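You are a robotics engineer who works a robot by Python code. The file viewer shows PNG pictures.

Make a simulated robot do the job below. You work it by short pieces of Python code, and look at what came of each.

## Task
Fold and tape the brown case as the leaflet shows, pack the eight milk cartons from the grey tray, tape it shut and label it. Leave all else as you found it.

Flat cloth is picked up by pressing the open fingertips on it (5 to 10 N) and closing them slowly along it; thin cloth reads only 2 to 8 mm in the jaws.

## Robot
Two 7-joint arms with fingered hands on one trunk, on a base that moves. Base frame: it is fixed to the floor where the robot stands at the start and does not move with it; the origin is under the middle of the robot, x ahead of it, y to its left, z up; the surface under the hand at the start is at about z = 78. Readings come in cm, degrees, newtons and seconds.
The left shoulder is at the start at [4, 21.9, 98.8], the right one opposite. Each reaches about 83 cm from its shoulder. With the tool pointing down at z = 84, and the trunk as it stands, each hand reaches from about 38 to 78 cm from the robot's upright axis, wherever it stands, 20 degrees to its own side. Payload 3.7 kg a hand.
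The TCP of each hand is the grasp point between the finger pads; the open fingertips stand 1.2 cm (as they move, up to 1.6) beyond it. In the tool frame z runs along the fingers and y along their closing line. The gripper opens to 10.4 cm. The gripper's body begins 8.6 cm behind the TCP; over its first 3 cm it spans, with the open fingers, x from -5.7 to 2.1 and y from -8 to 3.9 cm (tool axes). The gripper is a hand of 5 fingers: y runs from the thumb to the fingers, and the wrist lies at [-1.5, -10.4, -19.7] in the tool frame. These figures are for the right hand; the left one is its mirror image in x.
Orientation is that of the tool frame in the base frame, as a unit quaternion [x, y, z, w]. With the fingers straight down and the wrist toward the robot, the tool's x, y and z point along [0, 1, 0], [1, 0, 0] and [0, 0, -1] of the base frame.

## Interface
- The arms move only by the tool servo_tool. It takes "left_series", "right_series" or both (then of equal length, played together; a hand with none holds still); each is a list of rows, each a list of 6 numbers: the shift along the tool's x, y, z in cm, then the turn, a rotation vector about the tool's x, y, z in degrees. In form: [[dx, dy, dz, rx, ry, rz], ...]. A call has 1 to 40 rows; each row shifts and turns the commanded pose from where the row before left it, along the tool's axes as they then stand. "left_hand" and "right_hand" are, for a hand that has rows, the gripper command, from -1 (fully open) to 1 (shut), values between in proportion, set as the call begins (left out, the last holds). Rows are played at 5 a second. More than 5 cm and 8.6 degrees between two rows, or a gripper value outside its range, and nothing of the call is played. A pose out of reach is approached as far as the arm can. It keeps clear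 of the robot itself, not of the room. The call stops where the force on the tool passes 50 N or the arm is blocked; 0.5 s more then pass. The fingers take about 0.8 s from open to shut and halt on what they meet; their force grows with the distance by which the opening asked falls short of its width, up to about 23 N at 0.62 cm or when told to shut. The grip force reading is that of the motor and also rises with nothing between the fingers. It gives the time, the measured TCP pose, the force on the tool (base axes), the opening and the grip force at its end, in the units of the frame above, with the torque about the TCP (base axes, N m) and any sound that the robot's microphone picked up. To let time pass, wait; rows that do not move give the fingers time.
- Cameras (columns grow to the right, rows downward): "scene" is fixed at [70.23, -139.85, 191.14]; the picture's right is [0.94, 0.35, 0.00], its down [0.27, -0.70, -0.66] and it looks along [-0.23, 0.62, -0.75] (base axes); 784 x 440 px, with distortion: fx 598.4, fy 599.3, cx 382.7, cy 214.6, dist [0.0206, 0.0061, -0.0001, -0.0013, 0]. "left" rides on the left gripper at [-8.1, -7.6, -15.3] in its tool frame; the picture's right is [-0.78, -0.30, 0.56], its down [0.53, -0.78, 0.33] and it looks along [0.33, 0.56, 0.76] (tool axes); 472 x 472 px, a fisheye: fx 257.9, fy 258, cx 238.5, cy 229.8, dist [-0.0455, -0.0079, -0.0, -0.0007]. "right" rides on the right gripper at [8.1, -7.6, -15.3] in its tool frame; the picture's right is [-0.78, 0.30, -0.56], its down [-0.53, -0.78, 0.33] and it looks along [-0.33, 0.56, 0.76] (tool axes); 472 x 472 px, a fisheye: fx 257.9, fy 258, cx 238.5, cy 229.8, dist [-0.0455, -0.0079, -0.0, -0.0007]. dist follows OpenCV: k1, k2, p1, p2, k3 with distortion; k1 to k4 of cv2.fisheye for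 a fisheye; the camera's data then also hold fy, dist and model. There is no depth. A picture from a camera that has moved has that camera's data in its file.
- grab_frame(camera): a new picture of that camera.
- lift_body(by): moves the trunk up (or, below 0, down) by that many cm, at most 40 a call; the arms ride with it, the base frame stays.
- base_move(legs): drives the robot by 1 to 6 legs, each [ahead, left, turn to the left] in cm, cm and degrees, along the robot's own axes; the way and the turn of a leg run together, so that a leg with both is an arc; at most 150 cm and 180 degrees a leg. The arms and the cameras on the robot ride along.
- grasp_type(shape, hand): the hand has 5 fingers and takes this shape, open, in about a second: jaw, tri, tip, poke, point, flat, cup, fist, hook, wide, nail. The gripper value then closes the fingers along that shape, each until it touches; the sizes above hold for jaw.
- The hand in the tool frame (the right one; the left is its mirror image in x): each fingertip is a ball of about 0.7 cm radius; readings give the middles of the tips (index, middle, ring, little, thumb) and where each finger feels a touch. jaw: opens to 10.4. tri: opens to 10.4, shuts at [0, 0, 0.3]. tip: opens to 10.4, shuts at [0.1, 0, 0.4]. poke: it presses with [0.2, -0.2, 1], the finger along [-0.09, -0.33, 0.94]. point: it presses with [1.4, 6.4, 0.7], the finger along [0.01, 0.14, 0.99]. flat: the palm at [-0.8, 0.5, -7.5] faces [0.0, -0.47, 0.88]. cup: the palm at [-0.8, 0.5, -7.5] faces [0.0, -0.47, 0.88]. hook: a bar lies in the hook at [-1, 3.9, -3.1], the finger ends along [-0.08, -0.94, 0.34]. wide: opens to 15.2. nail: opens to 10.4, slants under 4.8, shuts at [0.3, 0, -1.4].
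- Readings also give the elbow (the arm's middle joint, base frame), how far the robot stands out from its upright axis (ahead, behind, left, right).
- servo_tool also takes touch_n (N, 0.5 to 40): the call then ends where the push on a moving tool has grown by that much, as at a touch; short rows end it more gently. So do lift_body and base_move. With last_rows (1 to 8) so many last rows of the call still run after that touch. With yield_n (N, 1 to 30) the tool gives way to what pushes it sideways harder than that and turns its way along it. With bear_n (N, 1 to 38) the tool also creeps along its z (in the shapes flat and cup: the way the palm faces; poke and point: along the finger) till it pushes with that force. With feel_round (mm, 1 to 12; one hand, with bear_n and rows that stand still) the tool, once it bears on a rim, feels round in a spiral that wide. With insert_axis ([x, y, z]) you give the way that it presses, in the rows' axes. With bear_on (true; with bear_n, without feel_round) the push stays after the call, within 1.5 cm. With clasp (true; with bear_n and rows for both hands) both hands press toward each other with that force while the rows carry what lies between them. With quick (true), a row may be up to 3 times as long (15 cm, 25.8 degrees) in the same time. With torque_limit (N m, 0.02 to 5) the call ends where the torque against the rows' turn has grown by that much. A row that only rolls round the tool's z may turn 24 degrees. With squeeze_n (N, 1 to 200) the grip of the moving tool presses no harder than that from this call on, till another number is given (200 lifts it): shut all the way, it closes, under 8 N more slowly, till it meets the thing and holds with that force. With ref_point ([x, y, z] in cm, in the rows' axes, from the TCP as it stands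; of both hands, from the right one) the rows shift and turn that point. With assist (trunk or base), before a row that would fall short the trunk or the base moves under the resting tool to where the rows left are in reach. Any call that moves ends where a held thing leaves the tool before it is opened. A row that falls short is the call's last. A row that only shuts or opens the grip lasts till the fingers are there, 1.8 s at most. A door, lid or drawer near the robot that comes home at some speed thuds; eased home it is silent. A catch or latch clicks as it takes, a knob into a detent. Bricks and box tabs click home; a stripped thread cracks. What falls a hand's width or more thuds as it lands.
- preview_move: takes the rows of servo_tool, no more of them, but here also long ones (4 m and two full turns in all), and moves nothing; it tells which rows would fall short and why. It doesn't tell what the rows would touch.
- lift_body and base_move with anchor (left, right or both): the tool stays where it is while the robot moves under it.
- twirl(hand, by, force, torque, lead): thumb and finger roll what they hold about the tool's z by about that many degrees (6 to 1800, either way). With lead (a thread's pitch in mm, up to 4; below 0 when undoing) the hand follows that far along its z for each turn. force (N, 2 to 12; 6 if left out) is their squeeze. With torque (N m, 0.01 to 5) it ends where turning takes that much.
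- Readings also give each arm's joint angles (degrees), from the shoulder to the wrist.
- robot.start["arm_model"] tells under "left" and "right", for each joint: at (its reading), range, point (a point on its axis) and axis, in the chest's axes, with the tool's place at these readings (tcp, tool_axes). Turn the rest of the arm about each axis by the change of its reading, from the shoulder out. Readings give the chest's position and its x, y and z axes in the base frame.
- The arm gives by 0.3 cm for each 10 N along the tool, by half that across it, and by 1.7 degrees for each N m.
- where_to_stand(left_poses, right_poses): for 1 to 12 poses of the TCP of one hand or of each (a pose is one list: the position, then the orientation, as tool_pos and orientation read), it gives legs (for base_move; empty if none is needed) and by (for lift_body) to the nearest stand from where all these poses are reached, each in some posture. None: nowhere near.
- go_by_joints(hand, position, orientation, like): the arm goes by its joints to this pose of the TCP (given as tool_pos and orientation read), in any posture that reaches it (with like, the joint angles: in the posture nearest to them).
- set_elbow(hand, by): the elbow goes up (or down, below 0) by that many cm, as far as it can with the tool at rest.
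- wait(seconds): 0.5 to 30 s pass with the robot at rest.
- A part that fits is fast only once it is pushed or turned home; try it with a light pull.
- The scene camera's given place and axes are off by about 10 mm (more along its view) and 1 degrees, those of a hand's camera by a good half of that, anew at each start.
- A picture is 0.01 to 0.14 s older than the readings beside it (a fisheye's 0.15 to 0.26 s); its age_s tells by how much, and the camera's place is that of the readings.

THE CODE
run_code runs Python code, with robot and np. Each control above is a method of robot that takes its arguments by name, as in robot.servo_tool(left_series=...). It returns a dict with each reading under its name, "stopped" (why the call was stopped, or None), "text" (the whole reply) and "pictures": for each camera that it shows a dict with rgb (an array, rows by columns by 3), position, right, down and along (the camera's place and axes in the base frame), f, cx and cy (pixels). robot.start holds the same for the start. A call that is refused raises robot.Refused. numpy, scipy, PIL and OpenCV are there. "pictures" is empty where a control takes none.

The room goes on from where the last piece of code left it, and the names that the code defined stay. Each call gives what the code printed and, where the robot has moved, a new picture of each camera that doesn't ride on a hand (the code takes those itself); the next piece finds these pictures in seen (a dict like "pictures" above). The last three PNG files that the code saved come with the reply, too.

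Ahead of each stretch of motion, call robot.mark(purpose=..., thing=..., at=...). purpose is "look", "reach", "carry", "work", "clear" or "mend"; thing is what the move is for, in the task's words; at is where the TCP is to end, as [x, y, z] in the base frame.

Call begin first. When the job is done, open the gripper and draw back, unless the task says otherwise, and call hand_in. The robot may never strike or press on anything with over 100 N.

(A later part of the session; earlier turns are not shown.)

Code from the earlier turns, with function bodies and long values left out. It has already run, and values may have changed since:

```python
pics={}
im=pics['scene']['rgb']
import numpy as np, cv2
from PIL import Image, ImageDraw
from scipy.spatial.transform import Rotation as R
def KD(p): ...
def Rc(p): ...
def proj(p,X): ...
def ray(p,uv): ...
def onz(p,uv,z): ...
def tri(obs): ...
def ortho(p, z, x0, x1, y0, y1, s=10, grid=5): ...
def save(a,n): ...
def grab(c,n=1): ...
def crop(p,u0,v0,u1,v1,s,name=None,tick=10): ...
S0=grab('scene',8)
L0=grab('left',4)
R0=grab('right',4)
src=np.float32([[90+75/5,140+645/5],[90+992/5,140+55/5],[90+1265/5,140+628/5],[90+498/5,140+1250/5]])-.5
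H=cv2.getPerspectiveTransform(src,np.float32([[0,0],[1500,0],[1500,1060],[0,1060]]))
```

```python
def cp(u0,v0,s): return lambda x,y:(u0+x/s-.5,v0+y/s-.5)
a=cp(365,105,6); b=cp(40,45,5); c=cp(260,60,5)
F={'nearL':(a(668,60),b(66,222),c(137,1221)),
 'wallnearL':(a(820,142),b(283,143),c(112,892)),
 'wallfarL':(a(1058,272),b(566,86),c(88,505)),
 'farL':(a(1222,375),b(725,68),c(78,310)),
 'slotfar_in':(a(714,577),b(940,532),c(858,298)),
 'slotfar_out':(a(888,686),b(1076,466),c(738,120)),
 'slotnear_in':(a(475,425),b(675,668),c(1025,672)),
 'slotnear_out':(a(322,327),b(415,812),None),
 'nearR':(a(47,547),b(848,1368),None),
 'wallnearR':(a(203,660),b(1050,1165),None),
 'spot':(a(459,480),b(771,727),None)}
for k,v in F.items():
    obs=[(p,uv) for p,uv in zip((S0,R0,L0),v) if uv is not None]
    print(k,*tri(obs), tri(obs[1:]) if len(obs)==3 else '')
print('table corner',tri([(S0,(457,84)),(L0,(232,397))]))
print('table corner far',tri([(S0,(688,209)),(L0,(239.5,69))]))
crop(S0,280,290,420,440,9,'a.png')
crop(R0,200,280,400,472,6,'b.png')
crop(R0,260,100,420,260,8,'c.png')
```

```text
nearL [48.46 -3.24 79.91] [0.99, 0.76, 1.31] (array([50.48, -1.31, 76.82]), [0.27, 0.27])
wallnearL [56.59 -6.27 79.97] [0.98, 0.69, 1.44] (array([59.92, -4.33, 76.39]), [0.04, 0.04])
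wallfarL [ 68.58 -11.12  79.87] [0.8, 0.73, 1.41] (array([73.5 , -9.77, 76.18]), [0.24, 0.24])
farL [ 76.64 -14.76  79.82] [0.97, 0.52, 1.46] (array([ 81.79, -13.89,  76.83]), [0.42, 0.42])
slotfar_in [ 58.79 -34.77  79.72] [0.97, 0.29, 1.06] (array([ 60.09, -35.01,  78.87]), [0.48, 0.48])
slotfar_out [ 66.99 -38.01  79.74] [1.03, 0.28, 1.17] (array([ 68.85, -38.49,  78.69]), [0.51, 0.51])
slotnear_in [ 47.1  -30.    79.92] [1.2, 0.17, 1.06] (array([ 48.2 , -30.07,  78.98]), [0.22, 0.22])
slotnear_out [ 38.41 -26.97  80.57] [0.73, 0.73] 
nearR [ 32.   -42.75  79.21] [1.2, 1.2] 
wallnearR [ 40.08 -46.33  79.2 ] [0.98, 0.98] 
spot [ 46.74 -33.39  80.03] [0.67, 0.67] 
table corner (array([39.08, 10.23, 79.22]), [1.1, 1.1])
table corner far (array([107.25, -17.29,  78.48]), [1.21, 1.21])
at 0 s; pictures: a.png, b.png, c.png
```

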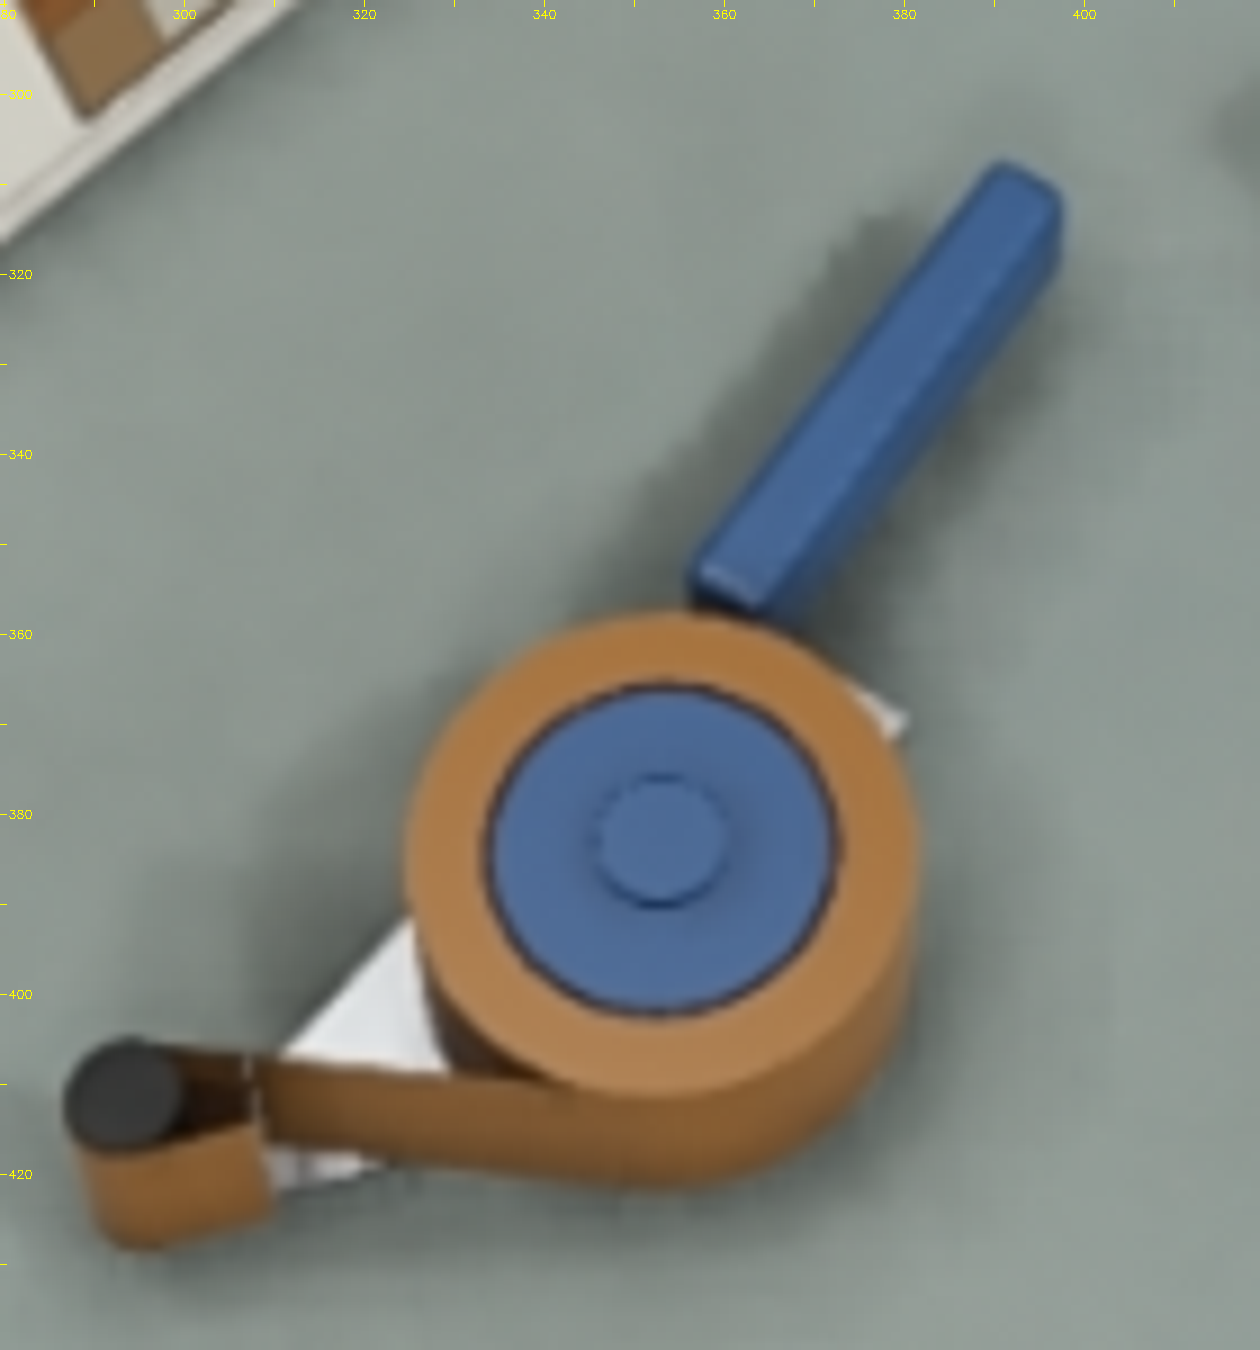

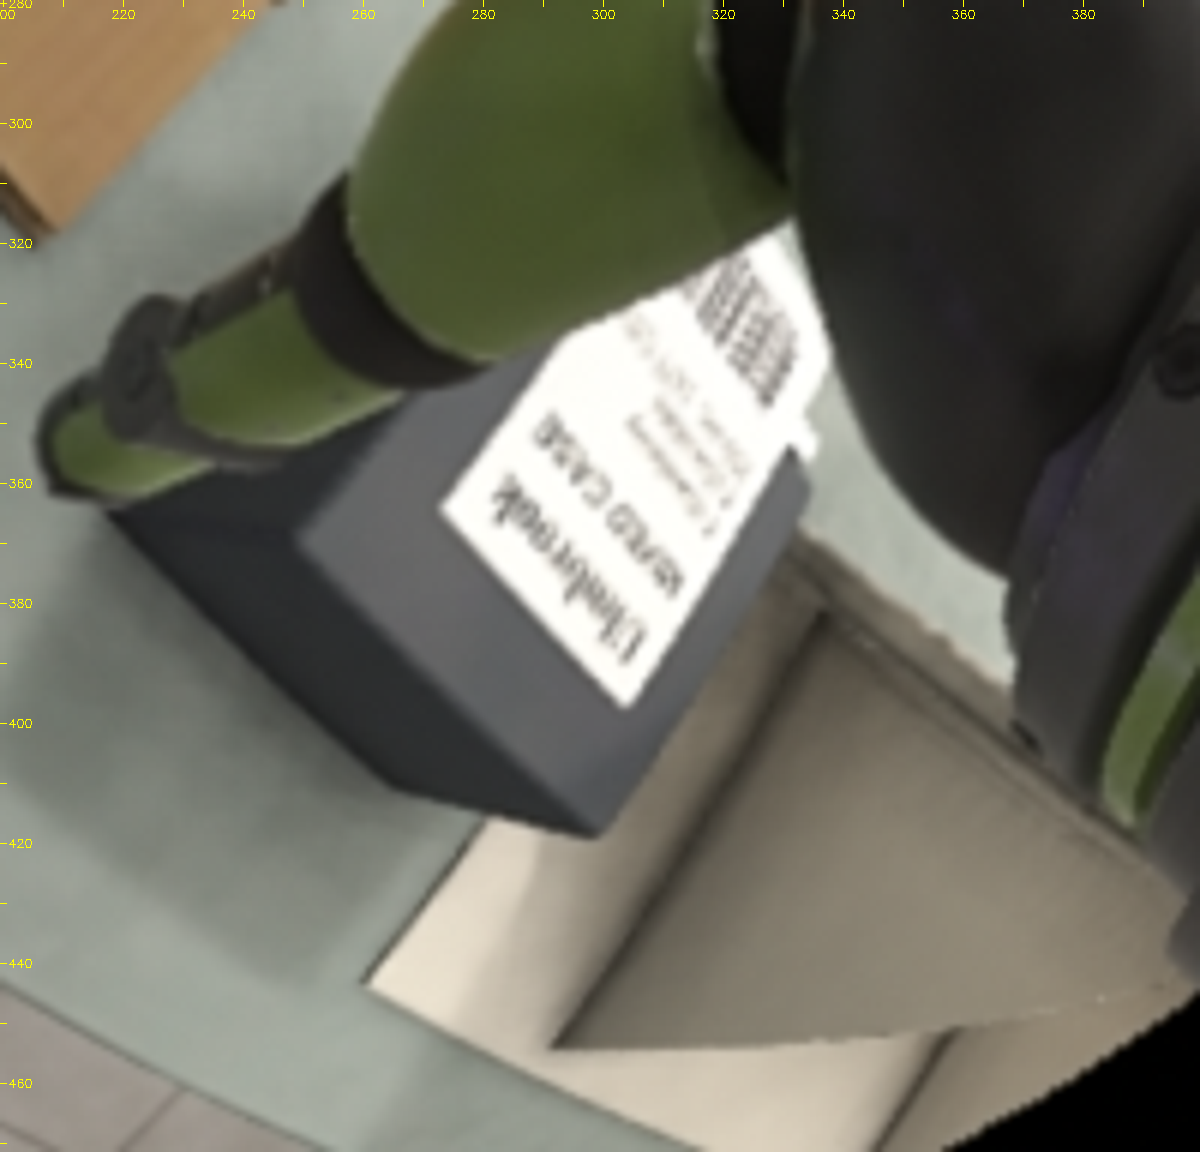

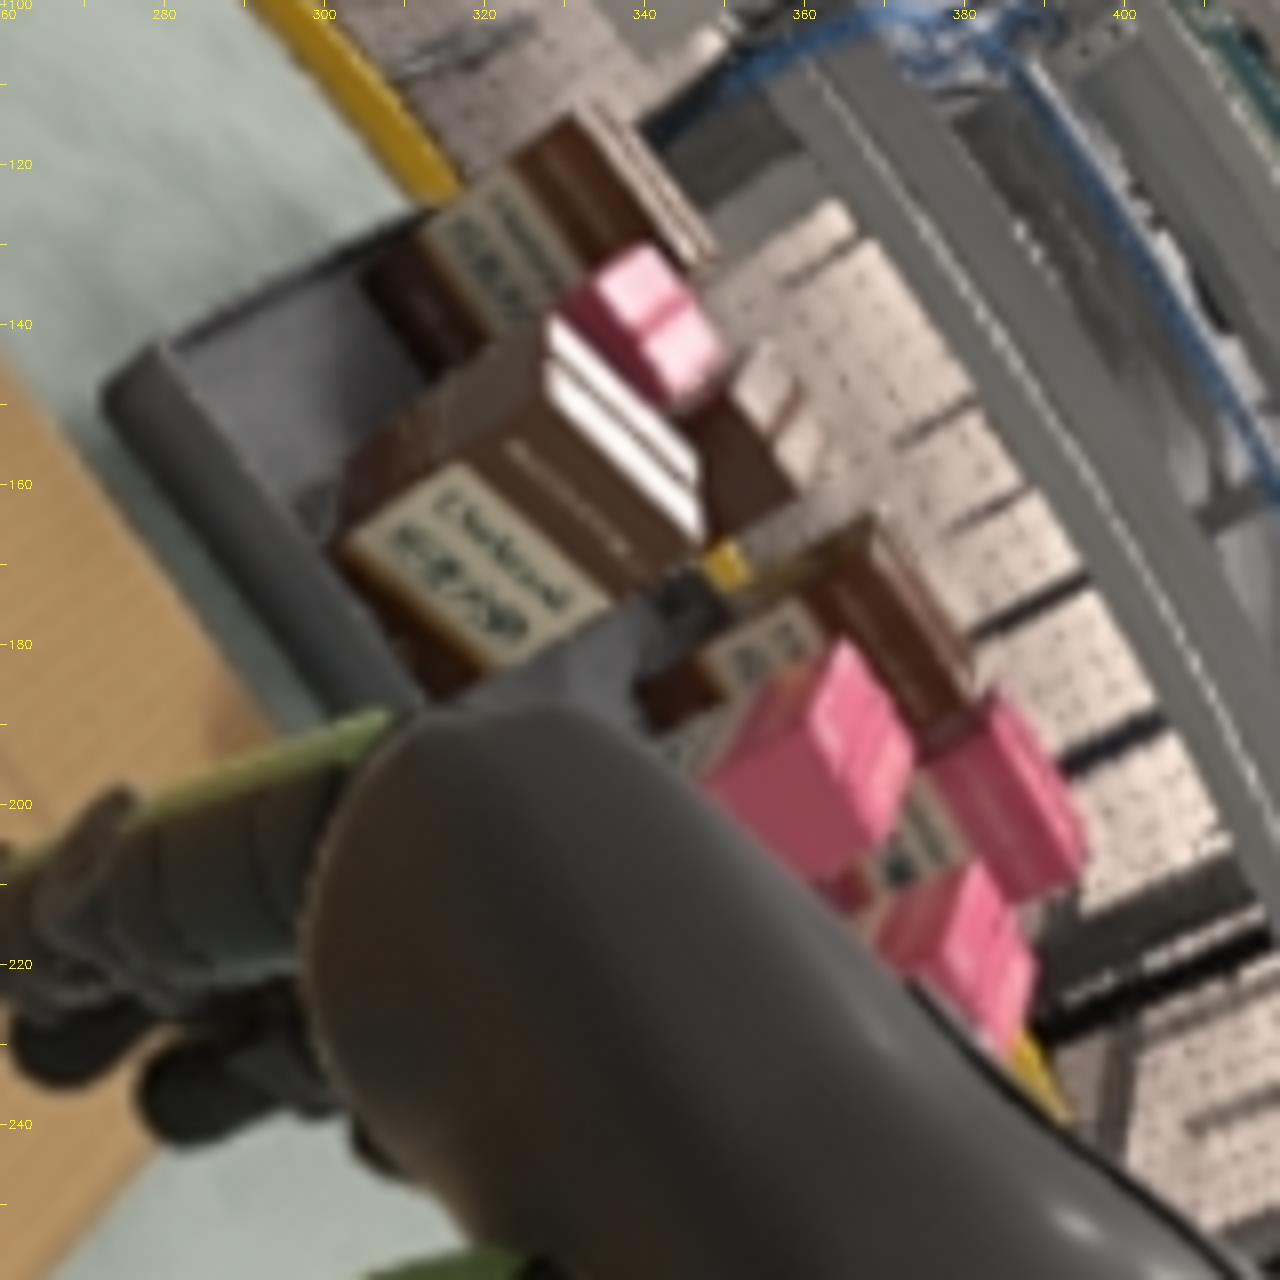

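```python
st=dict(robot.start)
def pose(h,s=None):
    s=s or st
    return np.array(s[h+'_tool_pos'],float), R.from_quat(s[h+'_orientation']).as_matrix()
def tips(h,s=None):
    s=s or st; p,M=pose(h,s); return p+np.array(s[h+'_fingertips'])@M.T
def overlay(p,u0,v0,u1,v1,s,pts,rad=0.7):
    o=crop(p,u0,v0,u1,v1,s)
    for X in pts:
        uv=proj(p,X)[0]; d=np.linalg.norm(np.array(X)-p['position'])
        cv2.circle(o,(int((uv[0]-u0+.5)*s),int((uv[1]-v0+.5)*s)),max(2,int(rad/d*p['f']*s)),(255,0,0),1)
    return o
print(proj(S0,tips('left')),proj(S0,tips('right')))
print(proj(L0,tips('left')),proj(R0,tips('right')))
save(overlay(S0,340,20,520,170,7,list(tips('left'))+list(tips('right'))),'a.png')
save(overlay(L0,140,180,300,390,6,tips('left')),'b.png')
save(overlay(R0,180,180,340,390,6,tips('right')),'c.png')
```

```text
[[507.23  81.62]
 [508.92  78.26]
 [510.63  73.25]
 [512.34  64.18]
 [465.04  70.57]] [[413.66 148.93]
 [412.25 153.83]
 [409.66 157.15]
 [407.14 155.12]
 [367.9  138.96]]
[[223.58 216.71]
 [209.39 226.58]
 [192.3  235.12]
 [166.57 238.98]
 [263.93 354.14]] [[251.4  214.79]
 [265.19 223.96]
 [281.46 233.59]
 [308.15 237.21]
 [209.95 352.48]]
at 0 s; pictures: a.png, b.png, c.png
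```

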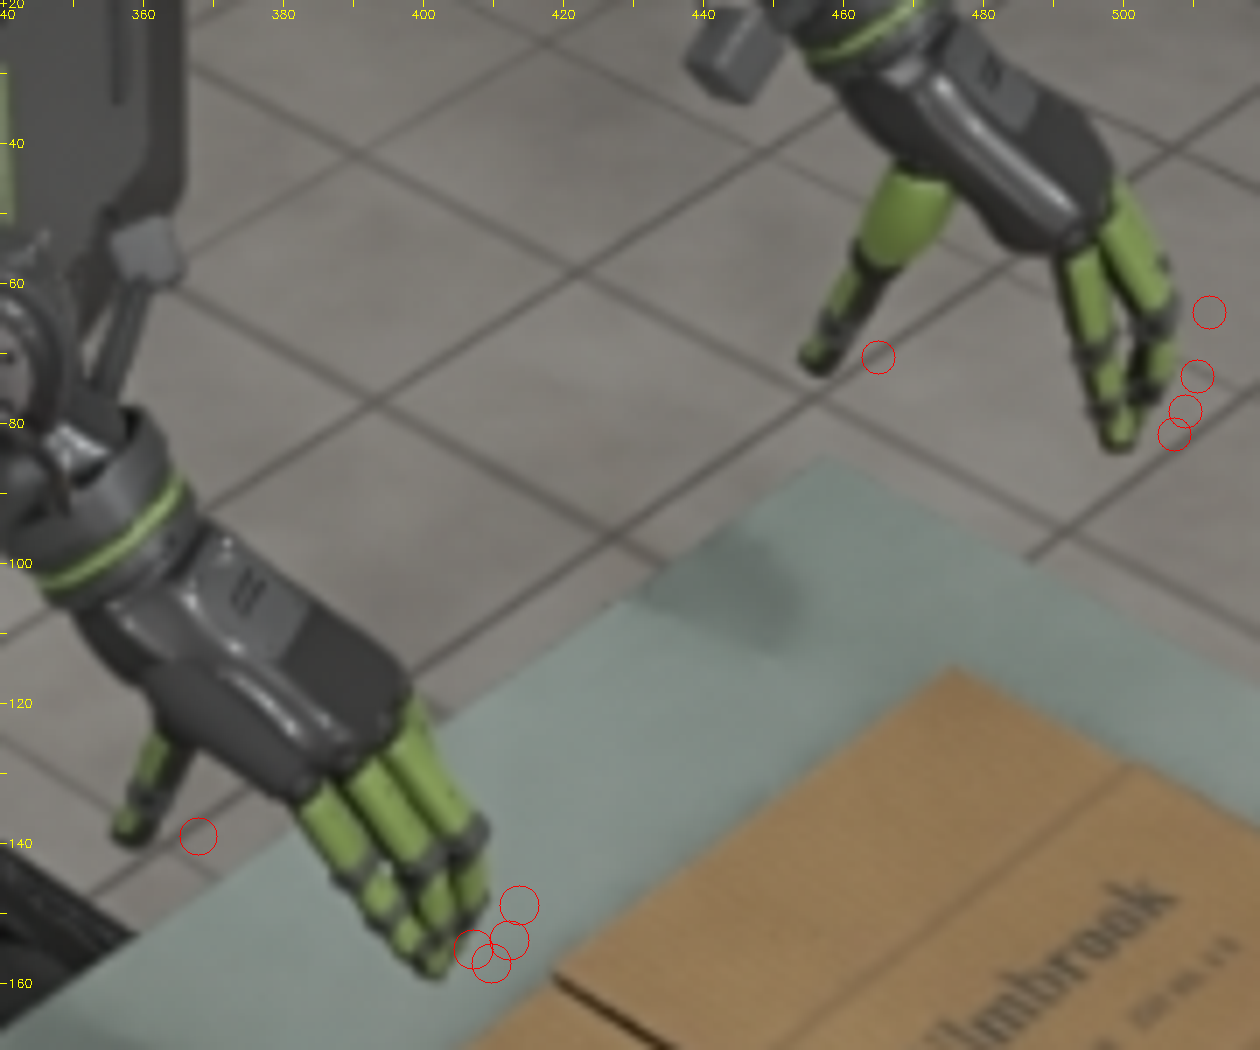

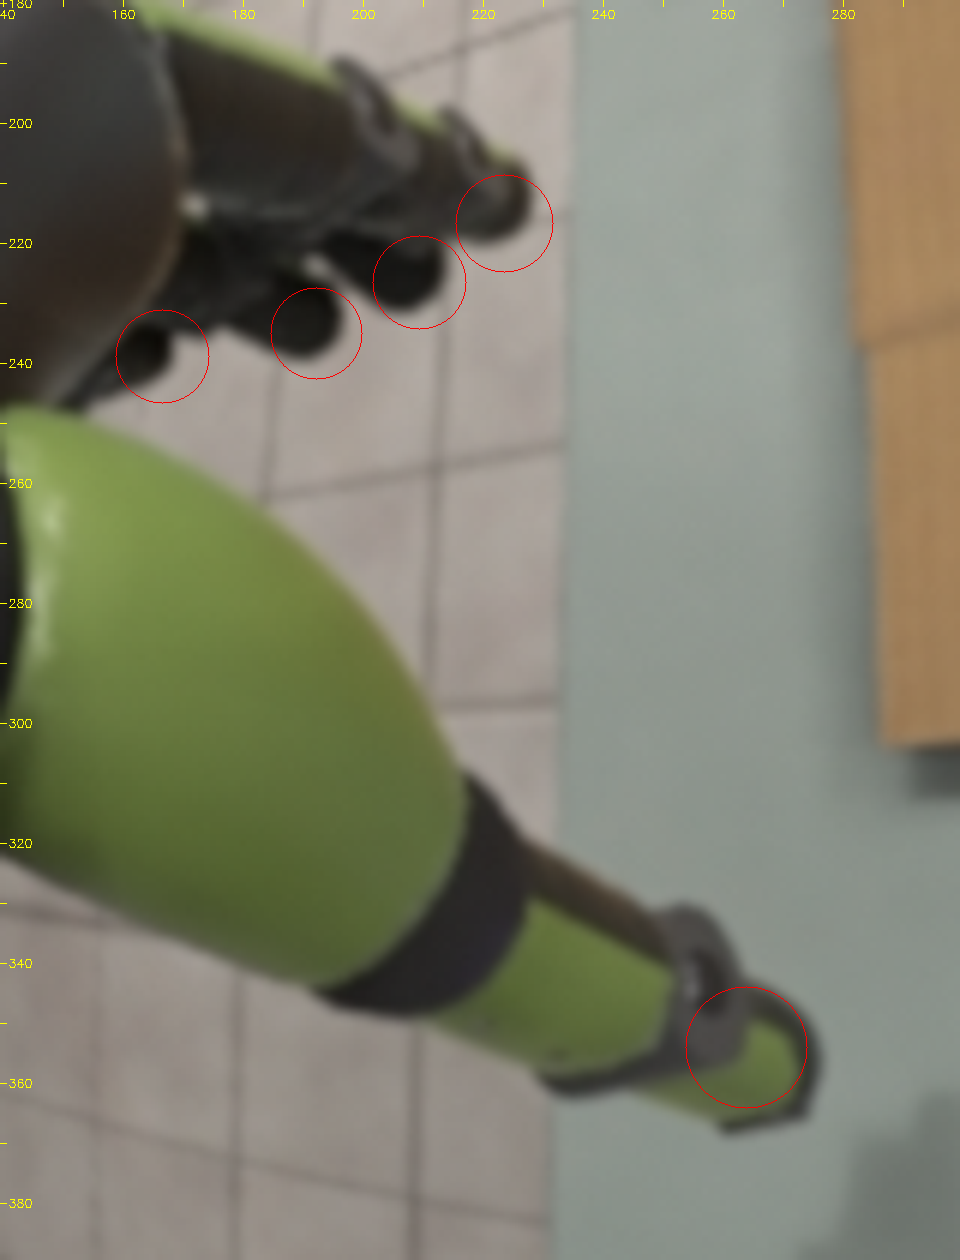

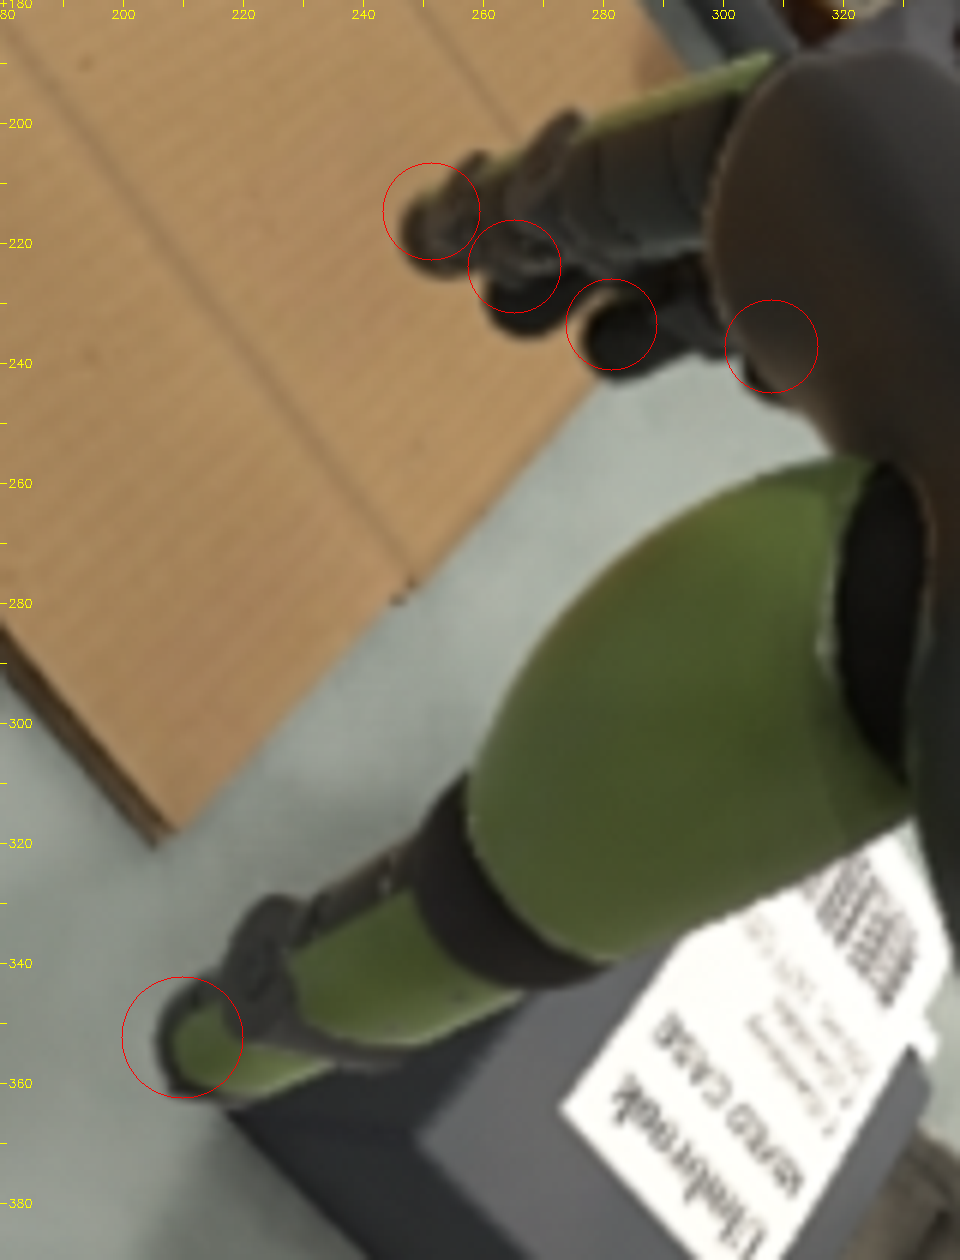

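```python
from scipy.optimize import least_squares
CAL={'scene':np.zeros(6),'left':np.zeros(6),'right':np.zeros(6)}
S0['cam']='scene';L0['cam']='left';R0['cam']='right'
def cor(p,c=None):
    p=p.get('raw',p)
    c=CAL[p['cam']] if c is None else c
    M=Rc(p); U,_,Vt=np.linalg.svd(M); M=U@Vt
    M2=R.from_rotvec(np.radians(c[:3])).as_matrix()@M
    q=dict(p); q['right'],q['down'],q['along']=M2; q['position']=np.array(p['position'])+c[3:]@M; q['raw']=p
    return q
KN=[] # known: (pic,uv,X,sigma_px)
tl,tr=tips('left'),tips('right')
KN+=[(S0,(498.8,81),tl[0],1.),(S0,(456.3,70),tl[4],1.),(S0,(358,137.3),tr[4],1.),(S0,(401.3,156.3),tr[2],1.5)]
for uv,i in zip([(221,213),(206.5,224.5),(189.8,232.7),(162,238)],range(4)): KN.append((L0,uv,tl[i],2.))
KN.append((L0,(265.5,355.5),tl[4],3.))
for uv,i in zip([(253,218.5),(267,228.5),(283,236)],range(3)): KN.append((R0,uv,tr[i],2.))
KN.append((R0,(215.5,353),tr[4],3.))
PT={k:[(p,uv) for p,uv in zip((S0,R0,L0),v) if uv is not None] for k,v in F.items()}
PT['tcNL']=[(S0,(457,84)),(L0,(232,397))]
PT['tcFL']=[(S0,(688,209)),(L0,(239.5,69))]
sc=cp(270,170,4); rb=cp(200,280,6); rc=cp(260,100,8)
PT['labNL']=[(S0,sc(317,81)),(R0,rb(439,508))]
PT['labNR']=[(S0,sc(219,143)),(R0,rb(625,711))]
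PT['dispNL']=[(S0,sc(311,45)),(R0,rb(296,541))]
ZT={'tcNL':(78,.5),'tcFL':(78,.5)}
def bundle(verbose=True):
    names=list(PT); X0=[tri([(cor(p),uv) for p,uv in PT[k]])[0] for k in names]
    def res(x):
        C={'scene':x[:6],'left':x[6:12],'right':x[12:18]}; r=[x[:6]/np.array([.7,.7,.7,.8,.8,1.5]),x[6:12]/.45,x[12:18]/.45]
        cache={}
        def cc(p):
            if id(p) not in cache: cache[id(p)]=cor(p,C[p['cam']])
            return cache[id(p)]
        for p,uv,X,s in KN: r.append((proj(cc(p),X)[0]-uv)/s)
        for i,k in enumerate(names):
            X=x[18+3*i:21+3*i]
            for p,uv in PT[k]: r.append((proj(cc(p),X)[0]-uv)/(.5 if p['cam']=='scene' else .8))
            if k in ZT: r.append([(X[2]-ZT[k][0])/ZT[k][1]])
        return np.concatenate(r)
    s=least_squares(res,np.r_[CAL['scene'],CAL['left'],CAL['right'],np.ravel(X0)],loss='soft_l1',f_scale=2)
    CAL['scene'],CAL['left'],CAL['right']=s.x[:6],s.x[6:12],s.x[12:18]
    out={k:s.x[18+3*i:21+3*i] for i,k in enumerate(names)}
    if verbose: print(CAL,'rms',np.sqrt(np.mean(s.fun**2)))
    return out
P=bundle()
d=P['tcFL']-P['tcNL']; print(np.degrees(np.arctan2(d[1],d[0])))
d=P['farL']-P['nearL']; print(np.degrees(np.arctan2(d[1],d[0])))
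TH=np.radians(-22.7)
TM=R.from_euler('z',TH).as_matrix()
def T2B(X): return np.array(X,float)@TM.T
def B2T(X): return np.array(X,float)@TM
for k,v in P.items(): print(k,v,B2T(v),tri([(cor(p),uv) for p,uv in PT[k]])[1])
```

```text
{'scene': array([ 0.04, -0.93,  0.45,  0.04,  0.11,  0.92]), 'left': array([ 0.06, -0.1 , -0.28,  0.08,  0.21,  0.9 ]), 'right': array([-0.39,  0.19, -0.45, -0.12, -0.2 , -0.79])} rms 0.46157462929274085
-22.39457620007583
-22.892456706102557
nearL [49.72 -1.77 78.97] [46.55 17.56 78.97] [0.08, 0.07, 0.04]
wallnearL [58.07 -4.92 79.09] [55.47 17.87 79.09] [0.07, 0.03, 0.1]
wallfarL [ 70.21 -10.01  79.18] [68.64 17.86 79.18] [0.06, 0.13, 0.08]
farL [ 78.33 -13.85  79.22] [77.61 17.45 79.22] [0.16, 0.1, 0.08]
slotfar_in [ 60.01 -34.15  79.15] [68.54 -8.35 79.15] [0.16, 0.11, 0.16]
slotfar_out [ 68.27 -37.5   79.24] [77.45 -8.25 79.24] [0.06, 0.0, 0.06]
slotnear_in [ 48.2  -29.24  79.29] [55.75 -8.37 79.29] [0.01, 0.02, 0.03]
slotnear_out [ 39.98 -25.57  79.08] [46.75 -8.16 79.08] [0.01, 0.01]
nearR [ 33.21 -42.11  78.53] [ 46.89 -26.03  78.53] [0.06, 0.06]
wallnearR [ 41.45 -45.85  78.64] [ 55.94 -26.3   78.64] [0.02, 0.02]
spot [ 48.48 -32.53  79.15] [ 57.28 -11.31  79.15] [0.01, 0.01]
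tcNL [40.32 11.83 77.86] [32.63 26.47 77.86] [0.05, 0.05]
tcFL [109.22 -16.57  77.72] [107.15  26.87  77.72] [0.01, 0.01]
labNL [ 29.41 -48.45  85.48] [ 45.83 -33.35  85.48] [0.03, 0.03]
labNR [ 26.07 -55.27  85.61] [ 45.38 -40.93  85.61] [0.01, 0.01]
dispNL [ 27.89 -45.59  85.27] [ 43.32 -31.3   85.27] [0.02, 0.02]
at 0 s; pictures: none, as the robot has not moved
```

```python
def toT(p):
    q=dict(p)
    for k in ['position','right','down','along']: q[k]=B2T(p[k])
    return q
def grab(c,n=1):
    ps=[robot.grab_frame(camera=c)['pictures'][c] for i in range(n)]
    p=dict(ps[-1]); p['rgb']=np.mean([q['rgb'].astype(float) for q in ps],0).round().astype(np.uint8); p['cam']=c; return p
def CT(p): return toT(cor(p))
ST=CT(S0); print(ST['position'],ST['along'])
save(ortho(ST,83.3,60,90,-85,-42,30,2),'a.png')
save(ortho(ST,88.7,72,108,-50,-8,30,2),'b.png')
save(ortho(ST,77.9,20,115,-110,35,9,5),'c.png')
```

```text
[ 118.43 -101.5   190.38] [-0.44  0.49 -0.75]
at 0 s; pictures: a.png, b.png, c.png
```

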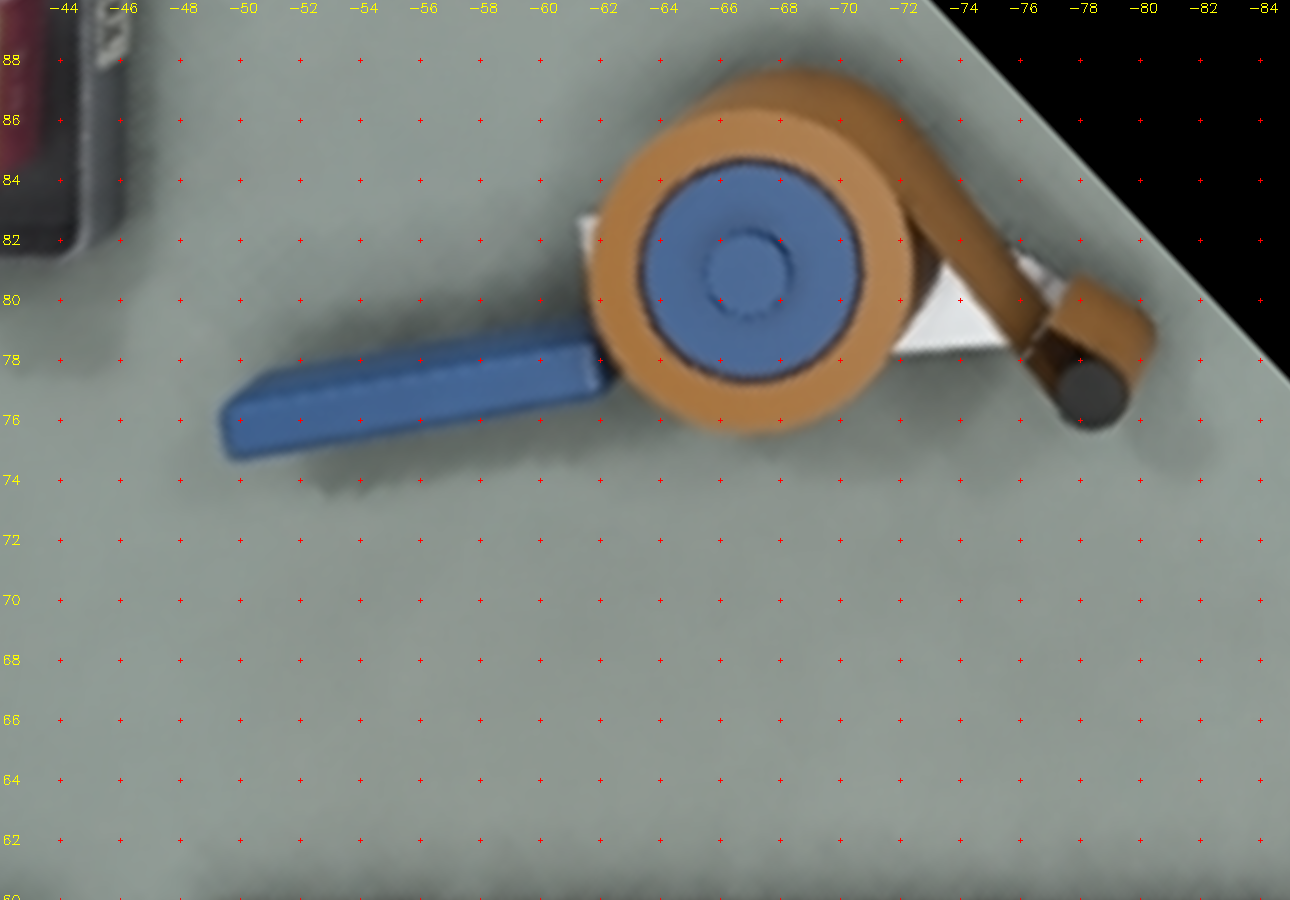

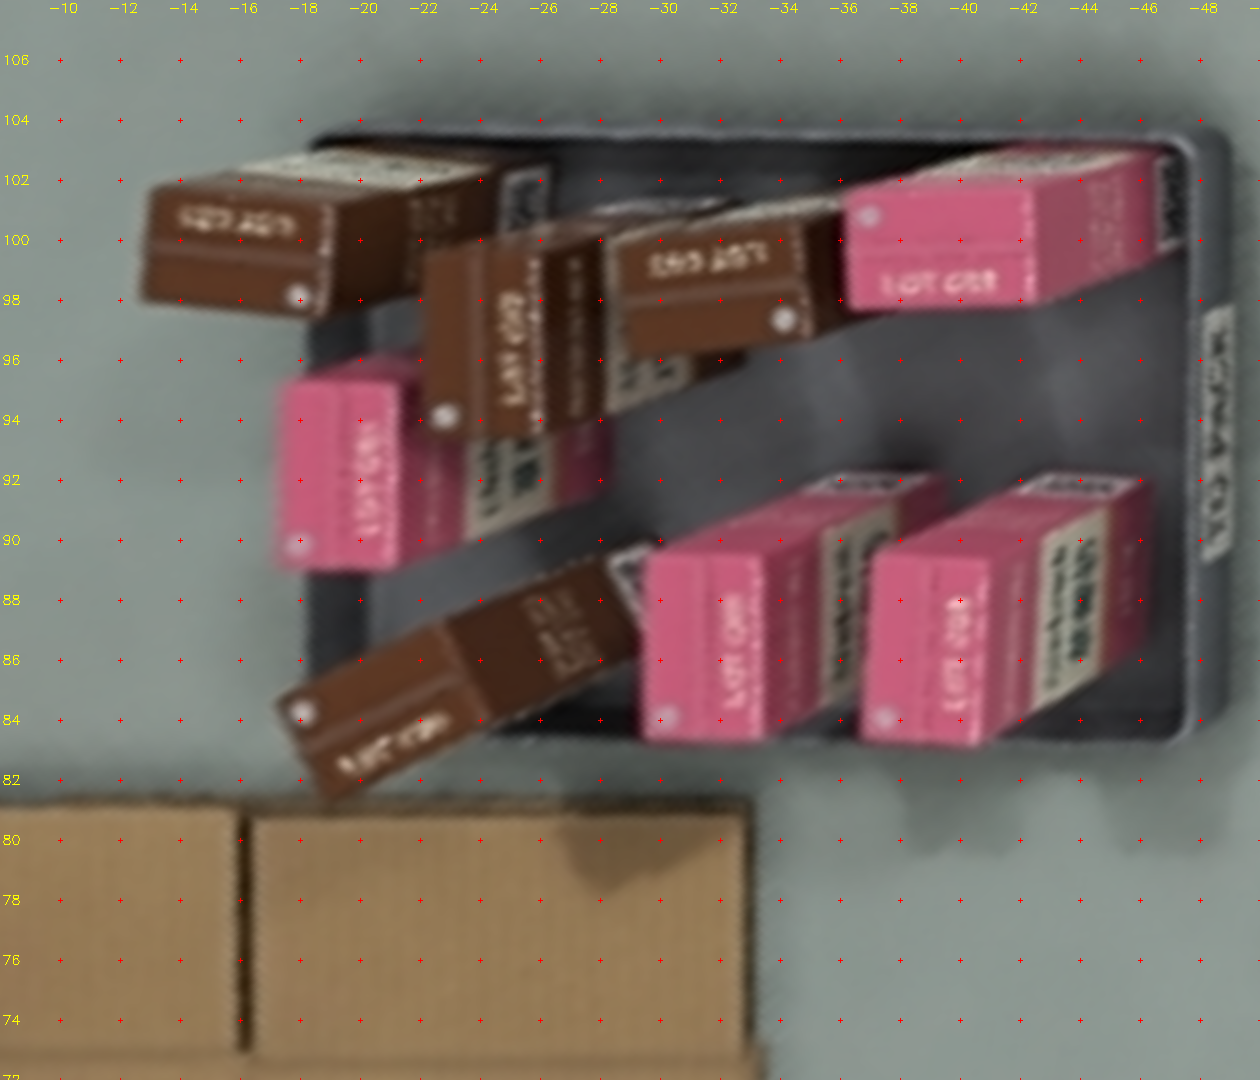

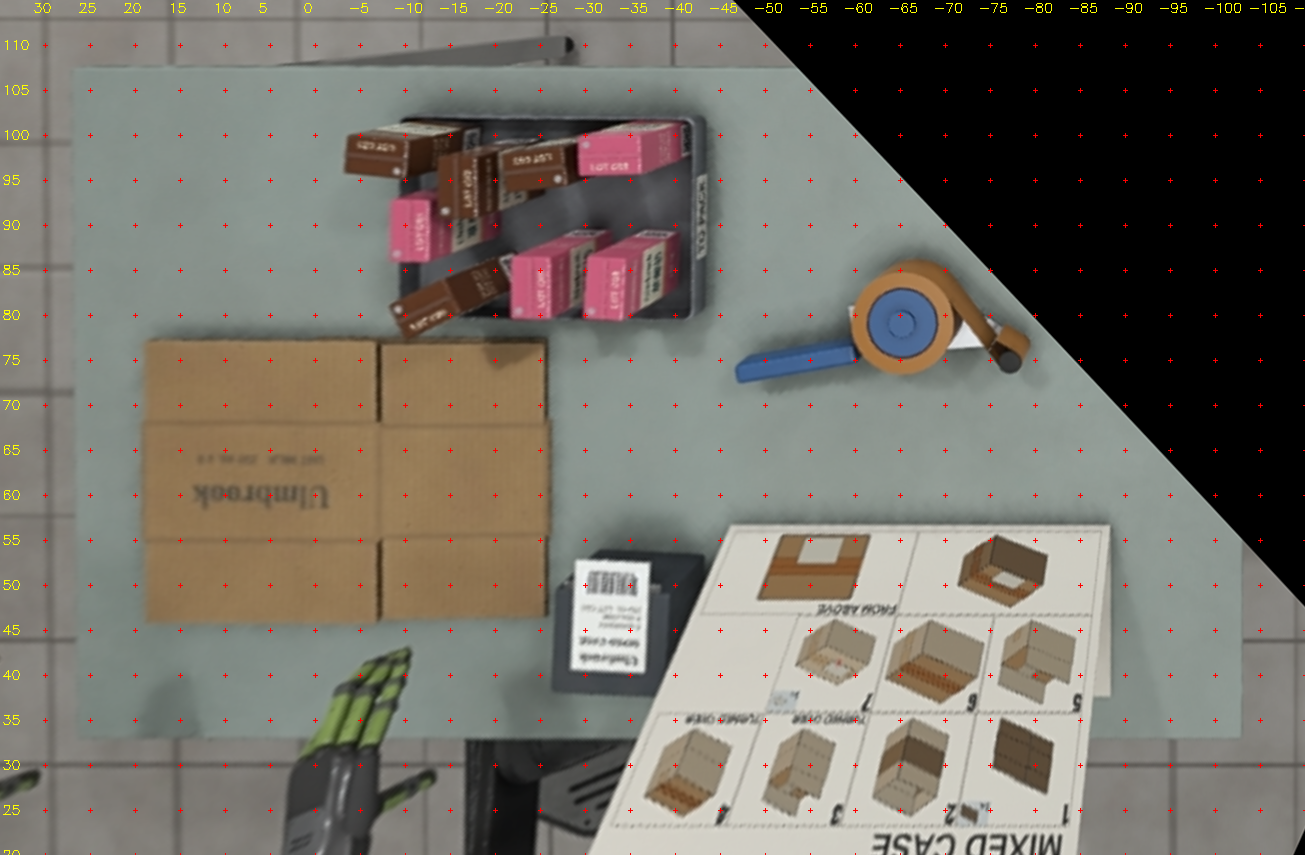

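```python
LT=CT(L0); RT=CT(R0)
print('far-left leg foot',onz(ST,(587,359),0.5))
print('leaflet top-left',[ (z,onz(ST,(288,151),z)[0]) for z in (104,106,108)])
crop(L0,300,370,472,472,7,'a.png')
crop(R0,0,240,110,430,6,'b.png')
crop(S0,170,0,400,220,5,'c.png')
```

```text
far-left leg foot [[104.68  22.53   0.5 ]]
leaflet top-left [(104, array([ 41.58, -46.35, 104.  ])), (106, array([ 43.36, -47.63, 106.  ])), (108, array([ 45.14, -48.9 , 108.  ]))]
at 0 s; pictures: a.png, b.png, c.png
```

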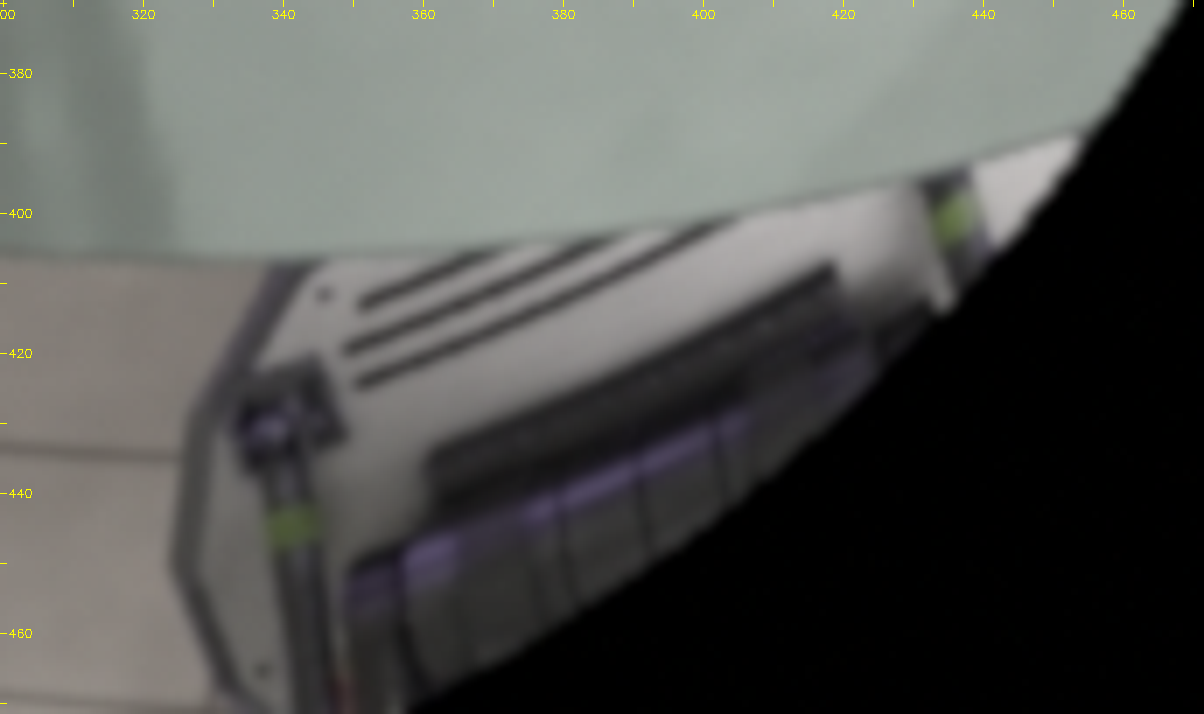

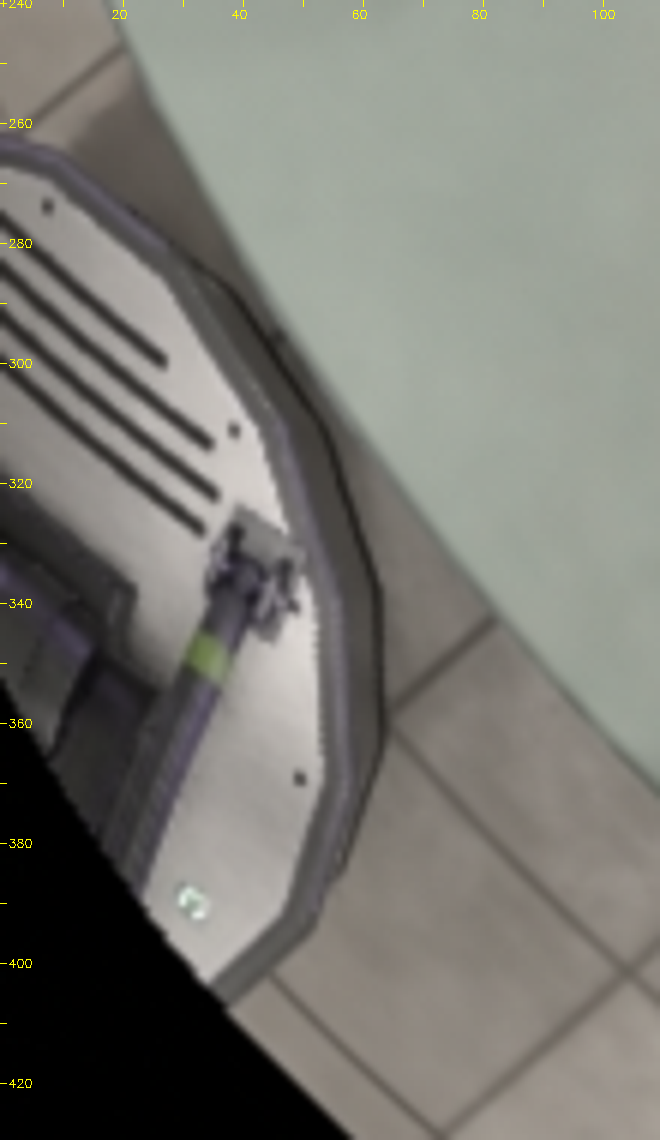

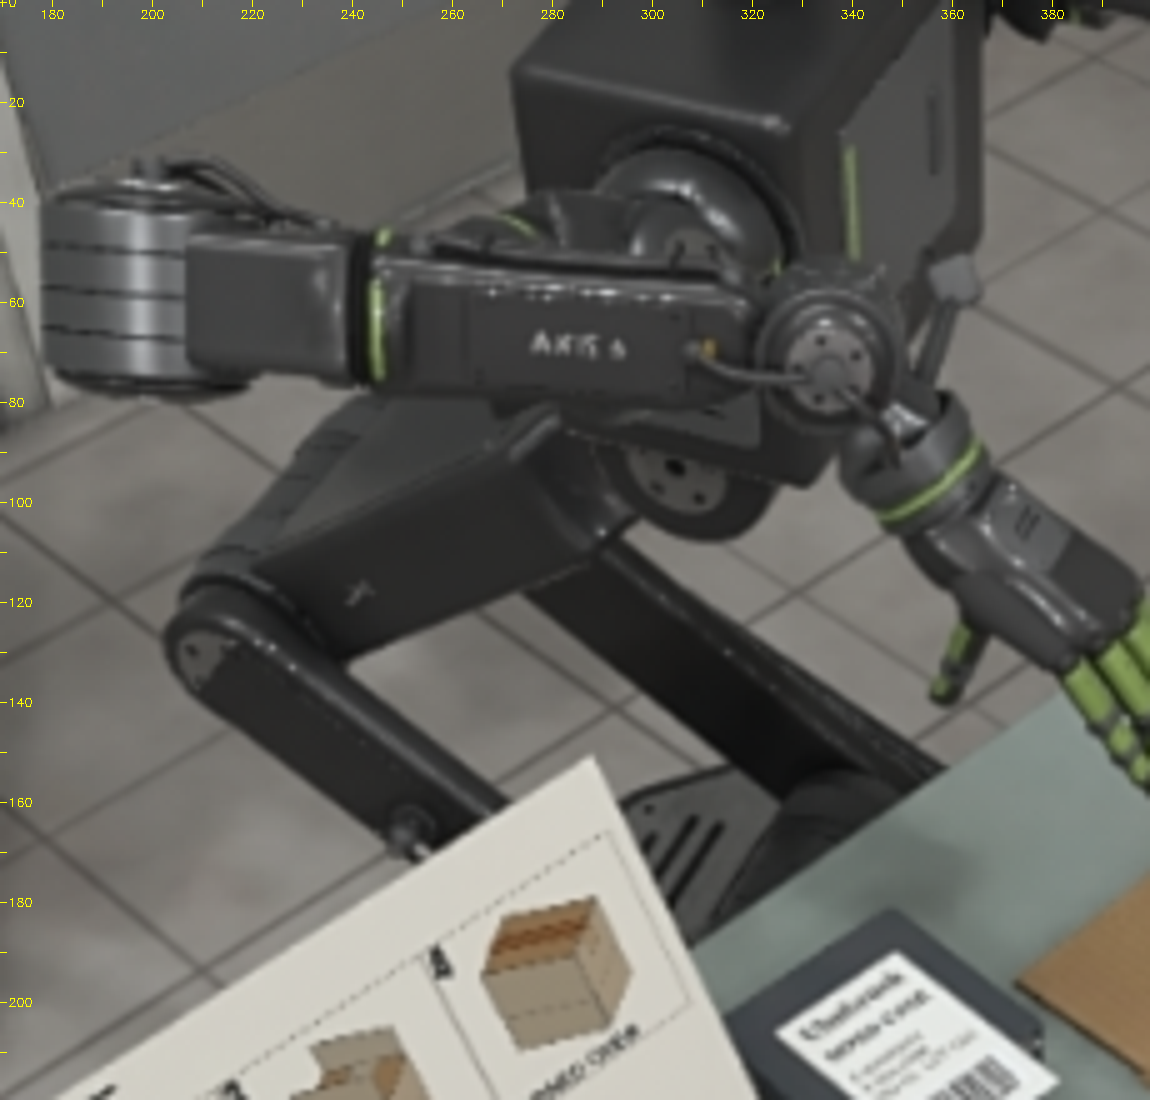

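```python
Lc,Rr=cor(L0),cor(R0)
for z in (15,20,25,30):
    print(z,'screwL',onz(Lc,[(345.3,411),(337,465)],z)[:,:2].ravel(),'screwR',onz(Rr,[(7.5,273.5),(38.5,311),(49.3,369)],z)[:,:2].ravel())
for z in (5,12,20):
    X=onz(Rr,[(38,287),(54,311),(63,338),(63.5,363),(56,386)],z)[:,:2]; print(z,X.tolist().__repr__()[:0],np.round(X,1).tolist(),np.linalg.norm(X,axis=1))
AM=robot.start['arm_model']
def rot(ax,deg): return R.from_rotvec(np.radians(deg)*np.array(ax,float)/np.linalg.norm(ax)).as_matrix()
def fk(h,q):
    m=AM[h]; M=np.eye(3); t=np.zeros(3); pts=[]; axs=[]
    for i in range(7):
        p=np.array(m['point'][i]); a=np.array(m['axis'][i]); pts.append(M@p+t); axs.append(M@a)
        Ri=rot(a,q[i]-m['at'][i]); t=t+M@(p-Ri@p); M=M@Ri
    return M@np.array(m['tcp'])+t, M@np.array(m['tool_axes']).T, np.array(pts), np.array(axs)
def ik(h,p,M,q0,wq=.002,iters=60):
    # p, M in the chest's axes
    rg=np.array(AM[h]['range']); q=np.clip(np.array(q0,float),rg[:,0],rg[:,1])
    for it in range(iters):
        pp,MM,pts,axs=fk(h,q)
        e=np.r_[p-pp,20*R.from_matrix(M@MM.T).as_rotvec()]
        if np.linalg.norm(e)<.02: break
        J=np.vstack([np.cross(axs,pp-pts).T,20*axs.T])
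        w=np.ones(7)
        for k in range(3):
            Jw=J*w; dq=w*(Jw.T@np.linalg.solve(Jw@Jw.T+1.0*np.eye(6),e))
            bad=((q+np.degrees(dq)>rg[:,1])&(q>rg[:,1]-.5))|((q+np.degrees(dq)<rg[:,0])&(q<rg[:,0]+.5))
            if not bad.any(): break
            w[bad]=0
        dq=np.degrees(dq); dq*=min(1,15/max(1e-9,np.abs(dq).max()))
        q=np.clip(q+dq,rg[:,0],rg[:,1])
    return q,np.linalg.norm(e),pts
print(fk('left',AM['left']['at'])[:2])
```

```text
15 screwL [16.38 15.32 -9.53 25.88] screwR [ 22.49   7.22  18.96 -10.61   1.87 -22.11]
20 screwL [17.72 13.85 -6.81 23.85] screwR [ 22.65   5.3   19.31 -11.58   3.13 -22.46]
25 screwL [19.06 12.37 -4.1  21.81] screwR [ 22.81   3.38  19.66 -12.55   4.4  -22.81]
30 screwL [20.4  10.9  -1.38 19.78] screwR [ 22.97   1.46  20.01 -13.52   5.66 -23.17]
5  [[26.4, -4.1], [22.2, -14.5], [14.7, -22.2], [5.3, -25.9], [-6.1, -26.1]] [26.7  26.55 26.61 26.49 26.79]
12  [[26.3, -5.8], [22.4, -15.5], [15.5, -22.6], [6.7, -26.1], [-3.9, -26.3]] [26.95 27.27 27.39 26.97 26.56]
20  [[26.2, -7.7], [22.7, -16.6], [16.3, -23.1], [8.3, -26.3], [-1.5, -26.5]] [27.35 28.1  28.27 27.6  26.51]
(array([48.85, -4.14, -4.05]), array([[-0.,  1.,  0.],
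       [ 1.,  0., -0.],
       [-0.,  0., -1.]]))
at 0 s; pictures: none, as the robot has not moved
```

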